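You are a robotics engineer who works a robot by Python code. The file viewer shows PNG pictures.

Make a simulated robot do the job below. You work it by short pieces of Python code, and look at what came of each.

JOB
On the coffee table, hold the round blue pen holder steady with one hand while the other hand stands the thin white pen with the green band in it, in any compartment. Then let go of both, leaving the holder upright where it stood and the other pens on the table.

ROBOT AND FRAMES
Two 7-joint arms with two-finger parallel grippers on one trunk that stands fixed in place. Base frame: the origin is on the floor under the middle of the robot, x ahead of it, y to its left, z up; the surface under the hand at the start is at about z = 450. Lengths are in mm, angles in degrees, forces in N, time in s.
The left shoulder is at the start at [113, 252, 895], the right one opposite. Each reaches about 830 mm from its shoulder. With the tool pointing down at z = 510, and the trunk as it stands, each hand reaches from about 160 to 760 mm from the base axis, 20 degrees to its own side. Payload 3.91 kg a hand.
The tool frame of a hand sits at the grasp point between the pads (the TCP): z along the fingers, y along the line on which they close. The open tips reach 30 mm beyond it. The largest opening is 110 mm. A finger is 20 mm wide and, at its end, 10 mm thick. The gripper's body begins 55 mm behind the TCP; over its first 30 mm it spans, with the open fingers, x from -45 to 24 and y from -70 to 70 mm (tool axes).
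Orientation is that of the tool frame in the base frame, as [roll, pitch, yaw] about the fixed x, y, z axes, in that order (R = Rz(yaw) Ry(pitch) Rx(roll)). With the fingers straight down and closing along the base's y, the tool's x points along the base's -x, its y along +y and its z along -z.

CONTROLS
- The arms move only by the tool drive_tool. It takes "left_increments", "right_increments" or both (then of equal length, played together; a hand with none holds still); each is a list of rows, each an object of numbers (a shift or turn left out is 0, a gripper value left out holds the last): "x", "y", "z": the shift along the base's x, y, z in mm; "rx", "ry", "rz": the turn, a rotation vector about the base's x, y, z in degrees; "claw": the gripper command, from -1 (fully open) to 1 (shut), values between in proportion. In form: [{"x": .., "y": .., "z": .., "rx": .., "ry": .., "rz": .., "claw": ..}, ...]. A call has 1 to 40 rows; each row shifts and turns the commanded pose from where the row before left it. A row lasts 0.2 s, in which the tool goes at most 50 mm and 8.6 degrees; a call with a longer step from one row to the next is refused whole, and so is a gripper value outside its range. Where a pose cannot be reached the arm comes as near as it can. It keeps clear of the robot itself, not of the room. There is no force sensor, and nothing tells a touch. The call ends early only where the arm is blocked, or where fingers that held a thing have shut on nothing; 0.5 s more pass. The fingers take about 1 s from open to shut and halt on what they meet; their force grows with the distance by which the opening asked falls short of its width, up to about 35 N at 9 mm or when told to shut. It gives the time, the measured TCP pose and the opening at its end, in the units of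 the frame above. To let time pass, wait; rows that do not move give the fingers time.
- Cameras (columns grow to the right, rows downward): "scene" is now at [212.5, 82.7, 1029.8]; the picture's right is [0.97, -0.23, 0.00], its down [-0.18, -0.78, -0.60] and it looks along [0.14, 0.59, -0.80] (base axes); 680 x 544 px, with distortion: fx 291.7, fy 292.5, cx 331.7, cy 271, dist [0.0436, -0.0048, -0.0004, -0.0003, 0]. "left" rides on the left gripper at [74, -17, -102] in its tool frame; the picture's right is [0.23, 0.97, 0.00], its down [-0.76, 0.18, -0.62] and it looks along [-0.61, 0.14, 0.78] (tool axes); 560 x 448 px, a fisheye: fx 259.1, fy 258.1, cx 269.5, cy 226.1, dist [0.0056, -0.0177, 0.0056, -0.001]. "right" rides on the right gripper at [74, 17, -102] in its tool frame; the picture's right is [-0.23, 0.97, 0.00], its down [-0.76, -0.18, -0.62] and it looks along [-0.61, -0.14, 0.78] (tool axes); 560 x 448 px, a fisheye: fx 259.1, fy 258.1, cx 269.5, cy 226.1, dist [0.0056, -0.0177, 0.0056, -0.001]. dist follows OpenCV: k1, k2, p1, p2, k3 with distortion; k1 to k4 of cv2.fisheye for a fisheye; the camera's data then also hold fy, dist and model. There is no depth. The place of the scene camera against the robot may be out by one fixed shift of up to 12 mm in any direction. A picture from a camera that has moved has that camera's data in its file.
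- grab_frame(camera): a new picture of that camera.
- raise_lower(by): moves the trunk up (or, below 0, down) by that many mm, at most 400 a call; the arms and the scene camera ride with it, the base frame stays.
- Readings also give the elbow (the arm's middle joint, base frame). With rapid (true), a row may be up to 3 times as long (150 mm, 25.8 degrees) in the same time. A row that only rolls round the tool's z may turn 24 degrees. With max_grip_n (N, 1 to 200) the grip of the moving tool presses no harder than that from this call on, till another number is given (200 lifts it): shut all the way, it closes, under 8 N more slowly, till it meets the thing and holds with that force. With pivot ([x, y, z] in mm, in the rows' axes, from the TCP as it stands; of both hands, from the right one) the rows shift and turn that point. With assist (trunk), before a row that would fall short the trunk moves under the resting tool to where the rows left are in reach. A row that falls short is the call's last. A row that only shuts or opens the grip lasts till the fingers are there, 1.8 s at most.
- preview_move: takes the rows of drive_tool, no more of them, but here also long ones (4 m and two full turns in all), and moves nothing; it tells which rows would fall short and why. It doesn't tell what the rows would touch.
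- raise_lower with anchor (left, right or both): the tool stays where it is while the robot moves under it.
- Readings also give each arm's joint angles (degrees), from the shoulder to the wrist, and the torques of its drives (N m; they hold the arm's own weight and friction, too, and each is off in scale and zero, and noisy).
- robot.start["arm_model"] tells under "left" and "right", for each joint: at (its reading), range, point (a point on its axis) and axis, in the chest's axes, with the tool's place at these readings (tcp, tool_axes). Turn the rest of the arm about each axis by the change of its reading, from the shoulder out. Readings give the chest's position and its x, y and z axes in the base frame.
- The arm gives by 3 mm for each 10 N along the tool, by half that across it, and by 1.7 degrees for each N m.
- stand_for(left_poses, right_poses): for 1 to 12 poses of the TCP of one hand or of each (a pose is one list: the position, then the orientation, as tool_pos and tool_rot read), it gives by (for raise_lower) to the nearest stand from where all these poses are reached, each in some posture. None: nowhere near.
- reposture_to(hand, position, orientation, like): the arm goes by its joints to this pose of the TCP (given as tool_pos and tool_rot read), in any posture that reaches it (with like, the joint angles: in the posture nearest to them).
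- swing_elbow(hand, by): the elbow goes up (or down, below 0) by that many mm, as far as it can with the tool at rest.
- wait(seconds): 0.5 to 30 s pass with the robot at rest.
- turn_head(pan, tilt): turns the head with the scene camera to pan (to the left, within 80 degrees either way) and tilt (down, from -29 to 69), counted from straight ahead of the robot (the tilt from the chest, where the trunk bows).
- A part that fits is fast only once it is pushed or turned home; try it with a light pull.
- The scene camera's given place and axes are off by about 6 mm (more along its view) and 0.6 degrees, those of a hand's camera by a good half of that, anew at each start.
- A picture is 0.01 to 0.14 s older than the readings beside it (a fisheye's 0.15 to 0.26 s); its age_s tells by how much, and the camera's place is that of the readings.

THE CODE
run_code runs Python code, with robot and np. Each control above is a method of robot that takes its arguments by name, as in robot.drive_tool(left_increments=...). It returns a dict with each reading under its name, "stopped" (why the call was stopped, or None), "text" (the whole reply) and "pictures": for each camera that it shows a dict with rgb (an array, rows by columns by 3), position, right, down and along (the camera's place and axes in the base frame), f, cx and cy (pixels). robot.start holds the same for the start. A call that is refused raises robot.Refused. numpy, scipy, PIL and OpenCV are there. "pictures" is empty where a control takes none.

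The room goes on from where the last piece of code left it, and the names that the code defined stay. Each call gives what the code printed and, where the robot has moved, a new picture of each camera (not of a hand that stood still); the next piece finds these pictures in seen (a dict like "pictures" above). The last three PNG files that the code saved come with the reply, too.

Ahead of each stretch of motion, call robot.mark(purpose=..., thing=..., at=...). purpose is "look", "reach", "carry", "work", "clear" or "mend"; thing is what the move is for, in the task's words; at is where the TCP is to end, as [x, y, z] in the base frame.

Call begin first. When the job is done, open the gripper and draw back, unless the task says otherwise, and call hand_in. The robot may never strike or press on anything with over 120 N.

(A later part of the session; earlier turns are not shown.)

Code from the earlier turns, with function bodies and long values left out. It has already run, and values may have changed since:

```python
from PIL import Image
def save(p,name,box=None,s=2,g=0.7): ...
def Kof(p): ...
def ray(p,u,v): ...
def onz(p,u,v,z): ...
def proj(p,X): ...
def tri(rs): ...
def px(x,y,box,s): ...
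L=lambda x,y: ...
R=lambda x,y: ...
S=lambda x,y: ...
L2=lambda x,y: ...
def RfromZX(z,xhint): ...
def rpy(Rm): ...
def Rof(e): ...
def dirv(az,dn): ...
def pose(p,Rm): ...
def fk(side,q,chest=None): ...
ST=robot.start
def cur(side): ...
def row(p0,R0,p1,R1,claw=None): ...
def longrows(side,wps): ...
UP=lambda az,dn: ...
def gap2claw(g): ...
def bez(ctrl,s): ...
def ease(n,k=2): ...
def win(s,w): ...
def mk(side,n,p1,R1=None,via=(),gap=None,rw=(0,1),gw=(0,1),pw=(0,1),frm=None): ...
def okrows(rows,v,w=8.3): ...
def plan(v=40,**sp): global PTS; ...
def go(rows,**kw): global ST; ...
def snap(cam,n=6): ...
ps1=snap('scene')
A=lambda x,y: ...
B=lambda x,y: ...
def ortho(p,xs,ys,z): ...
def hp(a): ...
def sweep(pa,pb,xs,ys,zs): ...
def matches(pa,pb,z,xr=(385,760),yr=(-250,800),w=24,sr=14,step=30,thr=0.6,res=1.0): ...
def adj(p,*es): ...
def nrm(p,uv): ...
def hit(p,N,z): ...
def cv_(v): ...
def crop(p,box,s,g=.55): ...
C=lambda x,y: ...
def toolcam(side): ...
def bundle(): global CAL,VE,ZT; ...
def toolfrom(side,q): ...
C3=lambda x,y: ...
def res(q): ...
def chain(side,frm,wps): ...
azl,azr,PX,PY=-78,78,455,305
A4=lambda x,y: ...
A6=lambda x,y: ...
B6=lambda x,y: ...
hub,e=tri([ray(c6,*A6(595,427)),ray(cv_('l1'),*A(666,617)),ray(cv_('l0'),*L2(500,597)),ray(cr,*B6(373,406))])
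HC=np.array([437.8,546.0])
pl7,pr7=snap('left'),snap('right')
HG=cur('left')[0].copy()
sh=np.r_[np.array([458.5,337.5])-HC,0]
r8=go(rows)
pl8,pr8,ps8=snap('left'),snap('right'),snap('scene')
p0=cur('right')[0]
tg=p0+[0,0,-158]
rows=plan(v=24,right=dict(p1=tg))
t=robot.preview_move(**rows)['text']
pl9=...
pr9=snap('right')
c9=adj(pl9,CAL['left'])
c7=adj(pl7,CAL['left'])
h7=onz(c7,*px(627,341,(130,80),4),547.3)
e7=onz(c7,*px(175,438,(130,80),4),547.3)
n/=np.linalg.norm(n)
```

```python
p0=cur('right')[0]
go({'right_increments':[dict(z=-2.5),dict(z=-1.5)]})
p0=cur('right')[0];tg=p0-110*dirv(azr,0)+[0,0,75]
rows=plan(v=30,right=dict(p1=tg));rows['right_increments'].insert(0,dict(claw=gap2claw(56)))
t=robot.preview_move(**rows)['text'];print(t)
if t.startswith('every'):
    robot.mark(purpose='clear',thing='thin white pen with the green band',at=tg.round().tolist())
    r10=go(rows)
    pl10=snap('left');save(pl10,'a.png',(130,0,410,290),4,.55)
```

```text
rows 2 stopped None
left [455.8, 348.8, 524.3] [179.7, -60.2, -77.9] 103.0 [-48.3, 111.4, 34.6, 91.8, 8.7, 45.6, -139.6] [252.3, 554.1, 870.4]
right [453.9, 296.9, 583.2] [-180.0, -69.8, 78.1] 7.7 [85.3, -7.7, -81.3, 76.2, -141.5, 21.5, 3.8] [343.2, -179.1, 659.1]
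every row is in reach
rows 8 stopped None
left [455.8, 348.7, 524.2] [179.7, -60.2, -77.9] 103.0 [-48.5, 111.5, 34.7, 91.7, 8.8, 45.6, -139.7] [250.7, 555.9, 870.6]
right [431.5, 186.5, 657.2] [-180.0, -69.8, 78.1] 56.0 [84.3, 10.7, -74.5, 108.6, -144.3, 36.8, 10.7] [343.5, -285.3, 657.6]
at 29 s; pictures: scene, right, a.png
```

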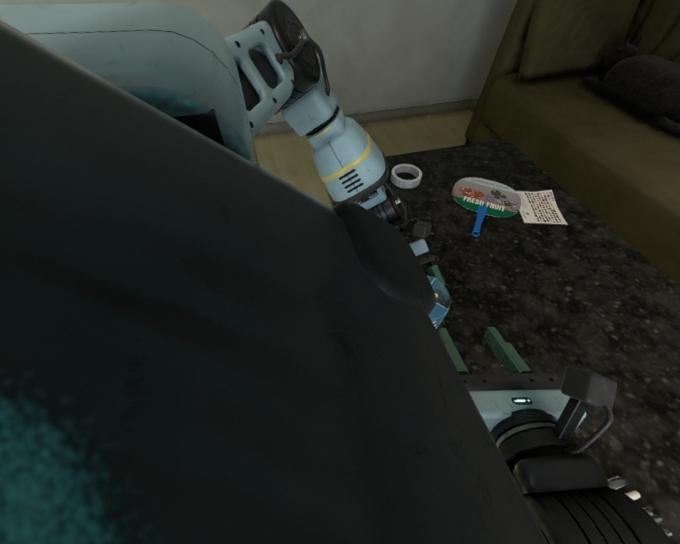

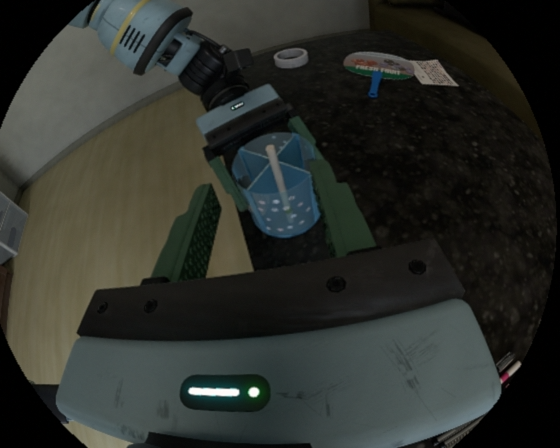

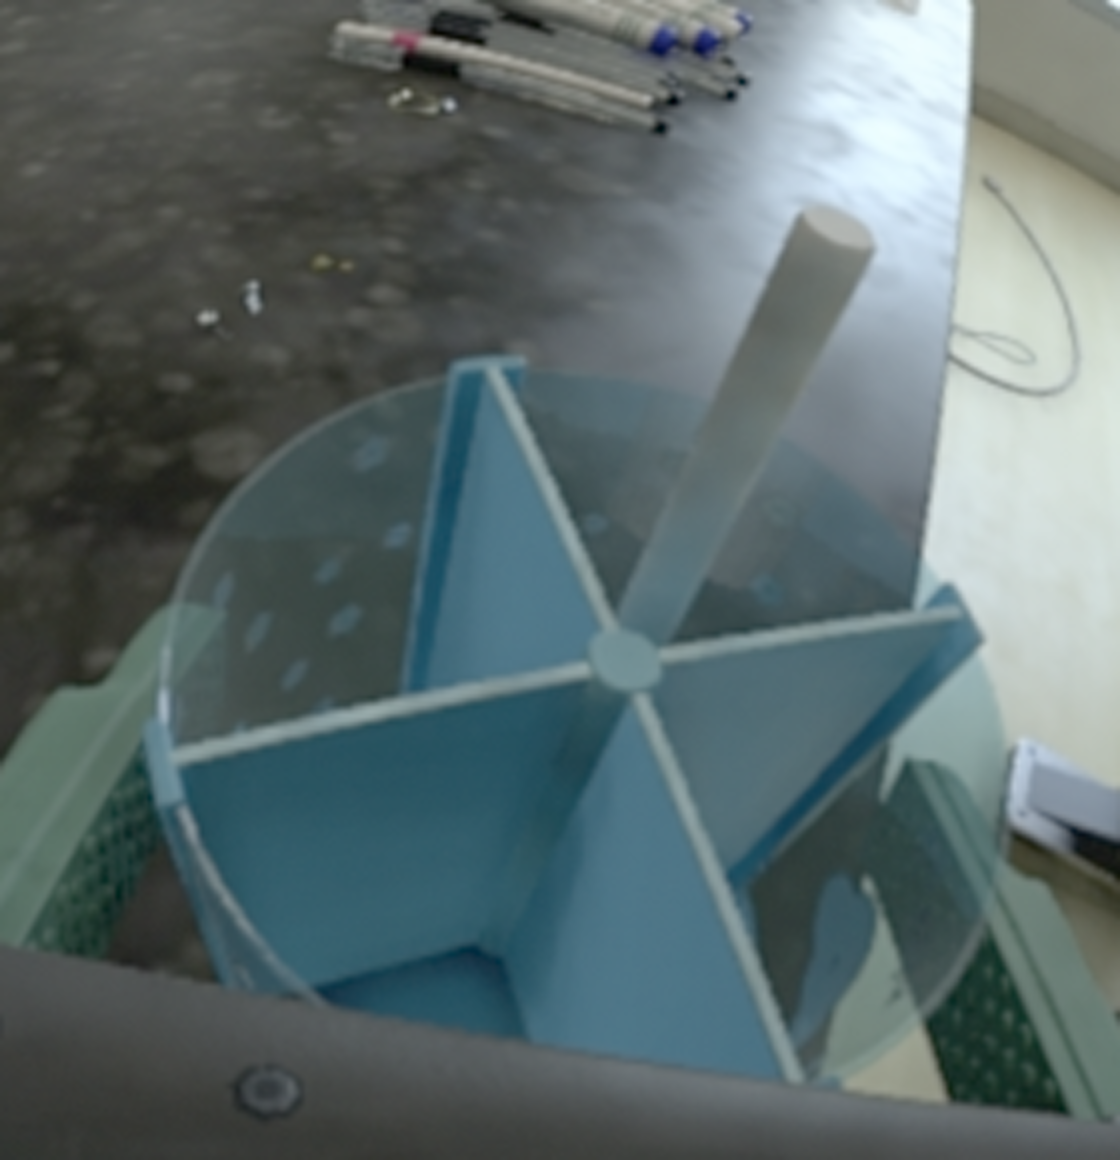

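```python
p0=cur('left')[0];tg=p0-sh+[0.5,0.3,0]
rows=plan(v=26,left=dict(p1=tg,via=[p0+[0,0,20],tg+[0,0,20]]))
t=robot.preview_move(**rows)['text'];print(t,tg,HG)
if t.startswith('every'):
    robot.mark(purpose='carry',thing='round blue pen holder',at=tg.round().tolist())
    r11=go(rows)
    pl11=snap('left');Image.fromarray(np.hstack([crop(pl7,(0,0,480,290),2),crop(pl11,(0,0,480,290),2)])).save('a.png')
```

```text
every row is in reach [435.6 557.5 524.2] [436.7 558.1 524.1]
rows 14 stopped None
left [434.4, 559.2, 524.9] [179.7, -60.2, -77.9] 103.0 [-65.4, 114.5, 35.1, 44.3, 16.2, 87.9, -145.8] [251.0, 549.2, 828.4]
right [431.4, 186.9, 657.5] [-179.9, -69.8, 78.1] 56.0 [84.3, 10.6, -74.5, 108.6, -144.3, 36.8, 10.7] [346.5, -286.1, 656.7]
at 33 s; pictures: scene, left, a.png
```

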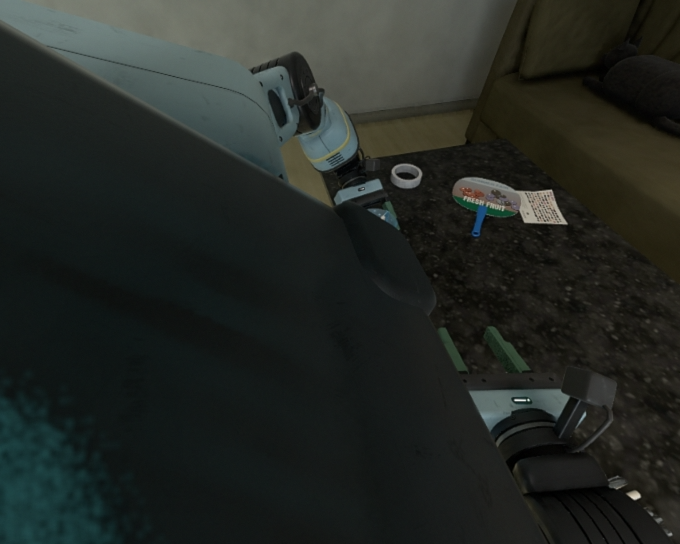

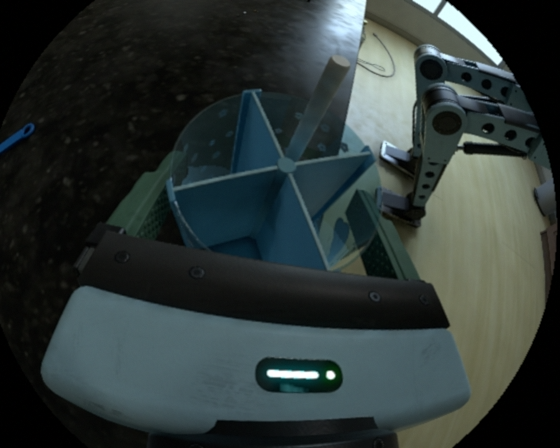

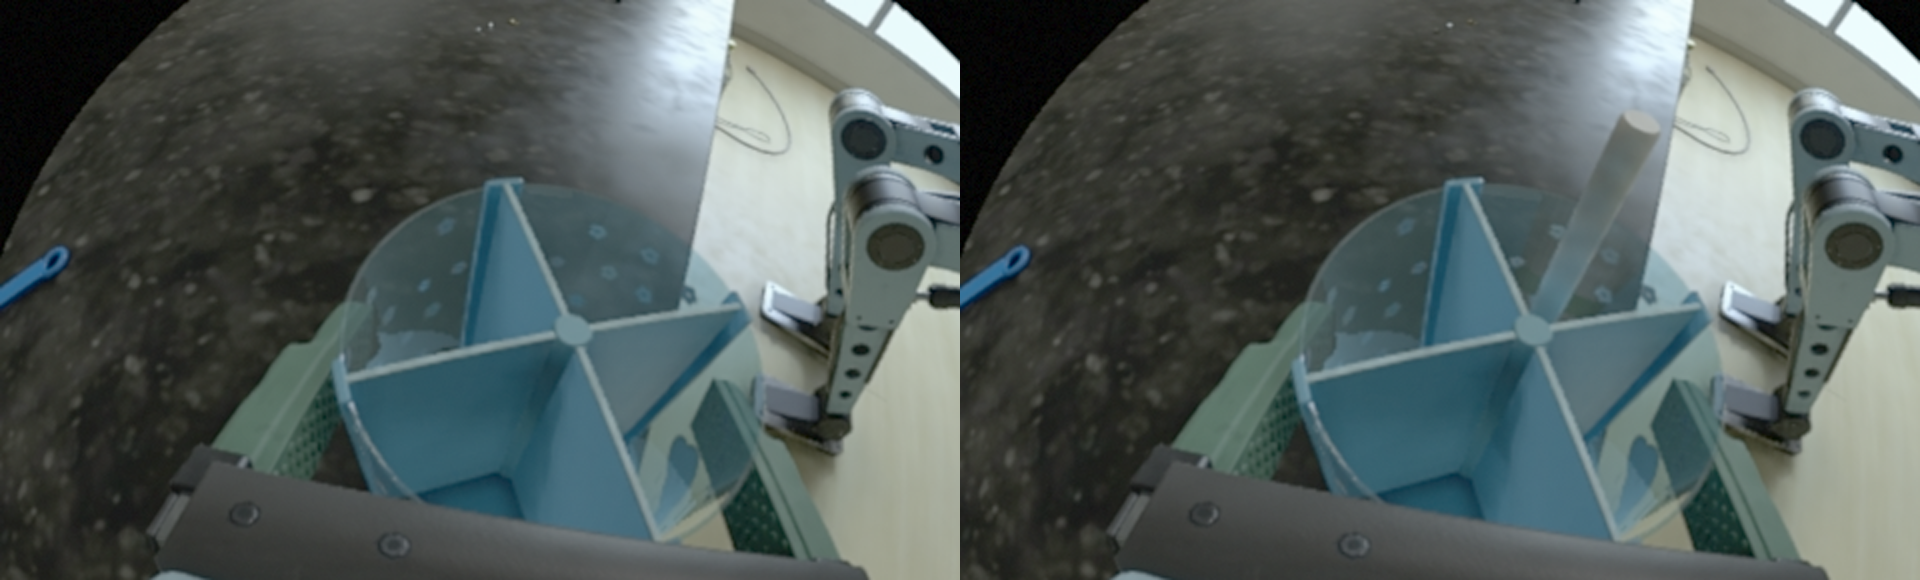

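```python
p0=cur('left')[0];tg=p0-60*dirv(azl,0)+[0,0,150]
rows=plan(v=30,left=dict(p1=tg,via=[p0-40*dirv(azl,0)+[0,0,55]]));rows['left_increments'].insert(0,dict(claw=-1))
t=robot.preview_move(**rows)['text'];print(t)
if t.startswith('every'):
    robot.mark(purpose='clear',thing='round blue pen holder',at=tg.round().tolist())
    r12=go(rows)
    pl12,pr12=snap('left'),snap('right');save(pl12,'a.png',(190,140,340,290),6,.55);save(pr12,'b.png',(190,60,320,200),7,.6)
```

```text
every row is in reach
rows 9 stopped None
left [421.5, 617.8, 675.0] [179.7, -60.1, -77.6] 109.8 [-29.5, 100.3, 30.0, 48.9, -7.4, 98.2, -127.8] [194.9, 579.1, 896.0]
right [431.4, 186.8, 657.5] [-179.9, -69.9, 78.1] 56.0 [84.3, 10.6, -74.5, 108.6, -144.2, 36.8, 10.6] [344.3, -287.2, 658.3]
at 35 s; pictures: scene, left, a.png, b.png
```

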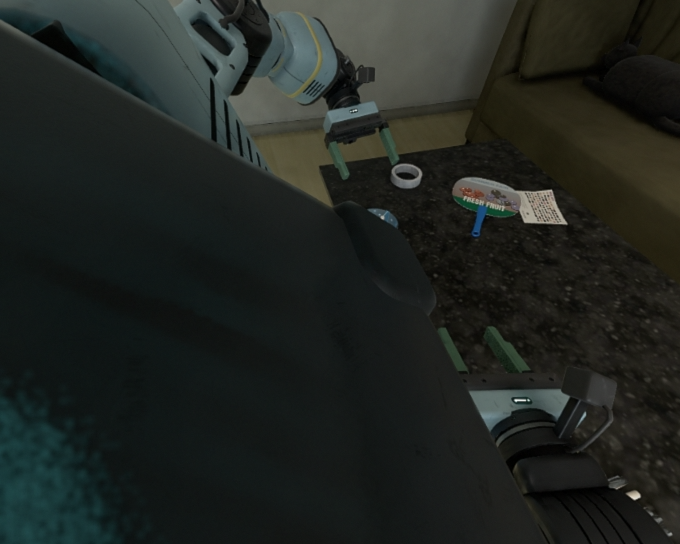

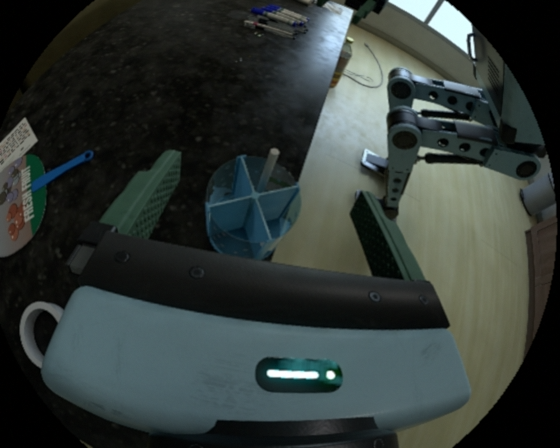

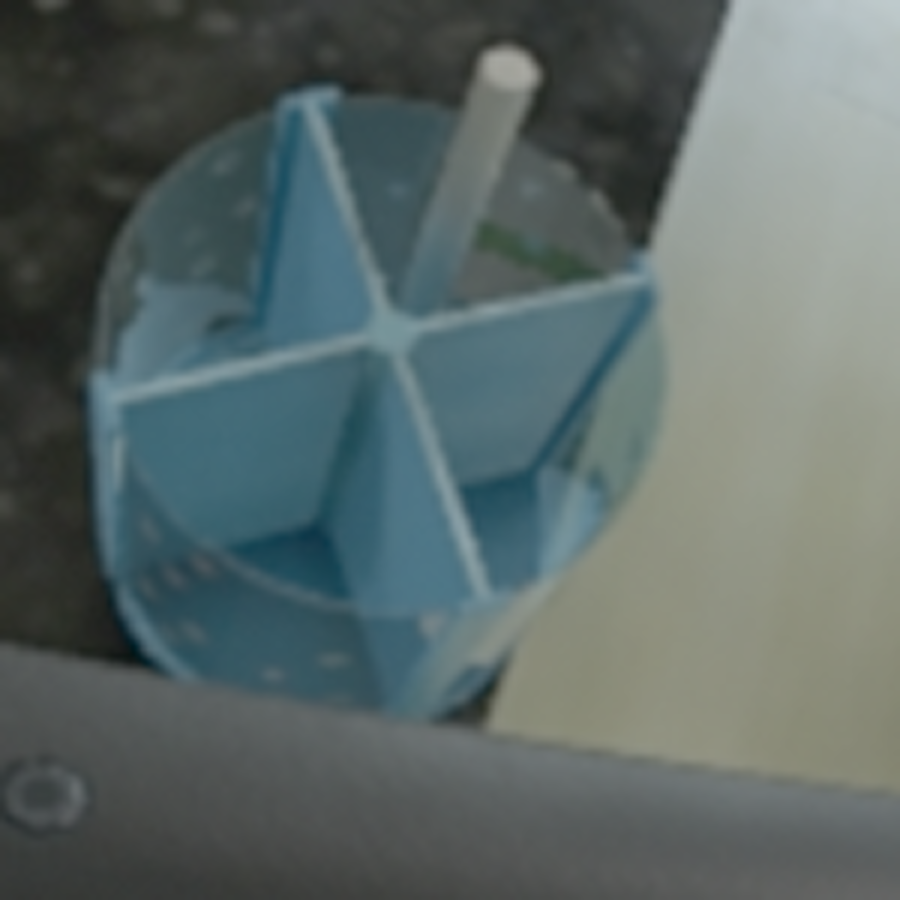

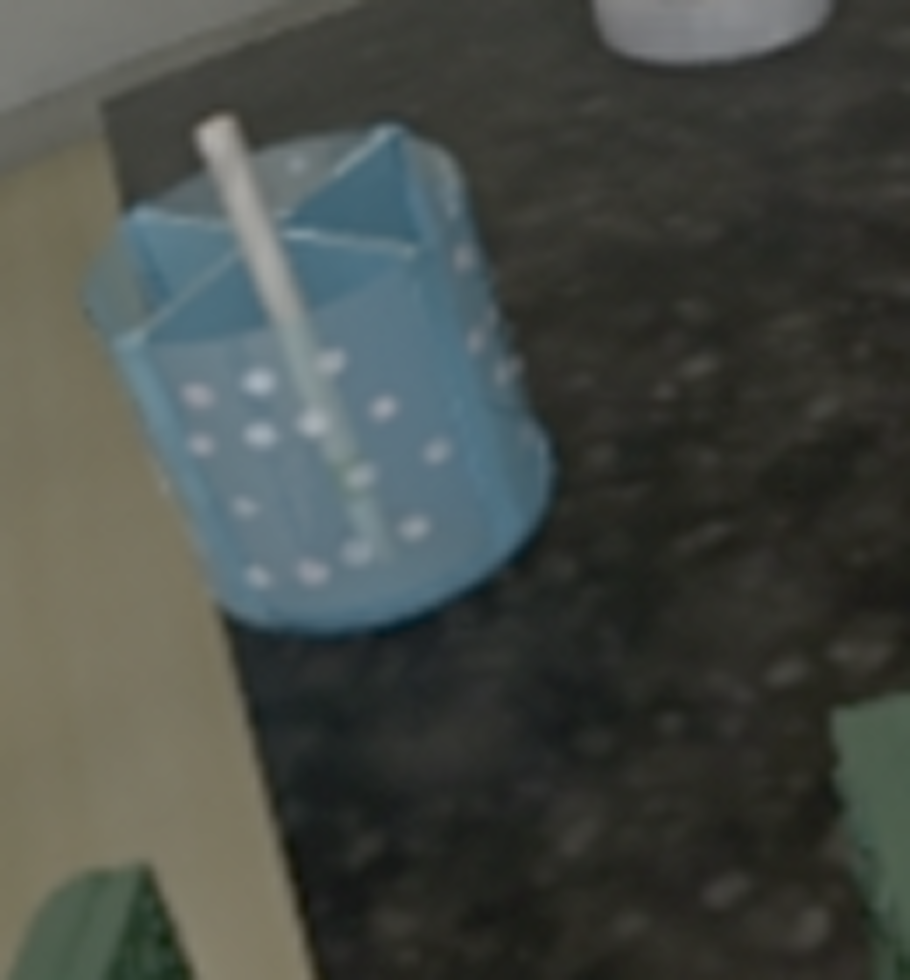

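```python
c=adj(pl12,CAL['left']);h=onz(c,*px(393,332,(190,140),6),547.3);e=onz(c,*px(308,97,(190,140),6),547.3)
print(h,hub,np.degrees(np.arctan2(*(e-h)[1::-1])))
ps12=snap('scene');Image.fromarray(np.hstack([crop(ps1,(355,195,415,245),9),crop(ps12,(355,195,415,245),9)])).save('a.png')
save(pl12,'b.png',(220,0,340,70),8,.6)
```

```text
[437.35 543.73 547.3 ] [437.18 544.42 547.35] -51.41433353284222
at 35 s; pictures: a.png, b.png
```

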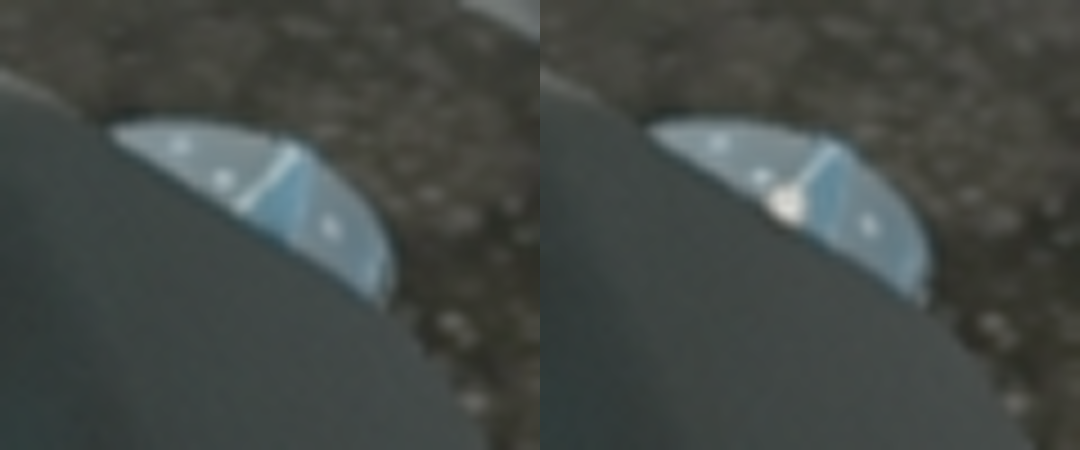

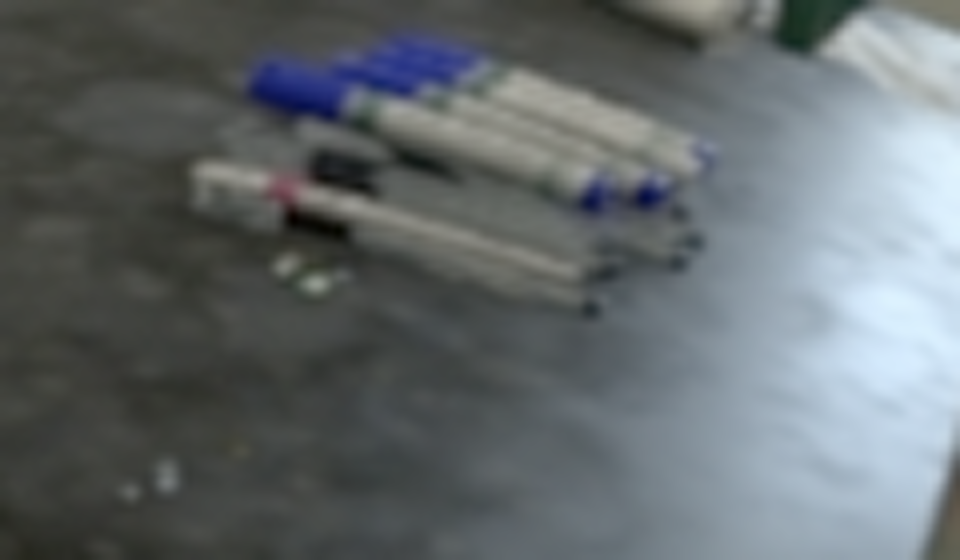

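Request:
hand_in()

```text
Handed in.
```

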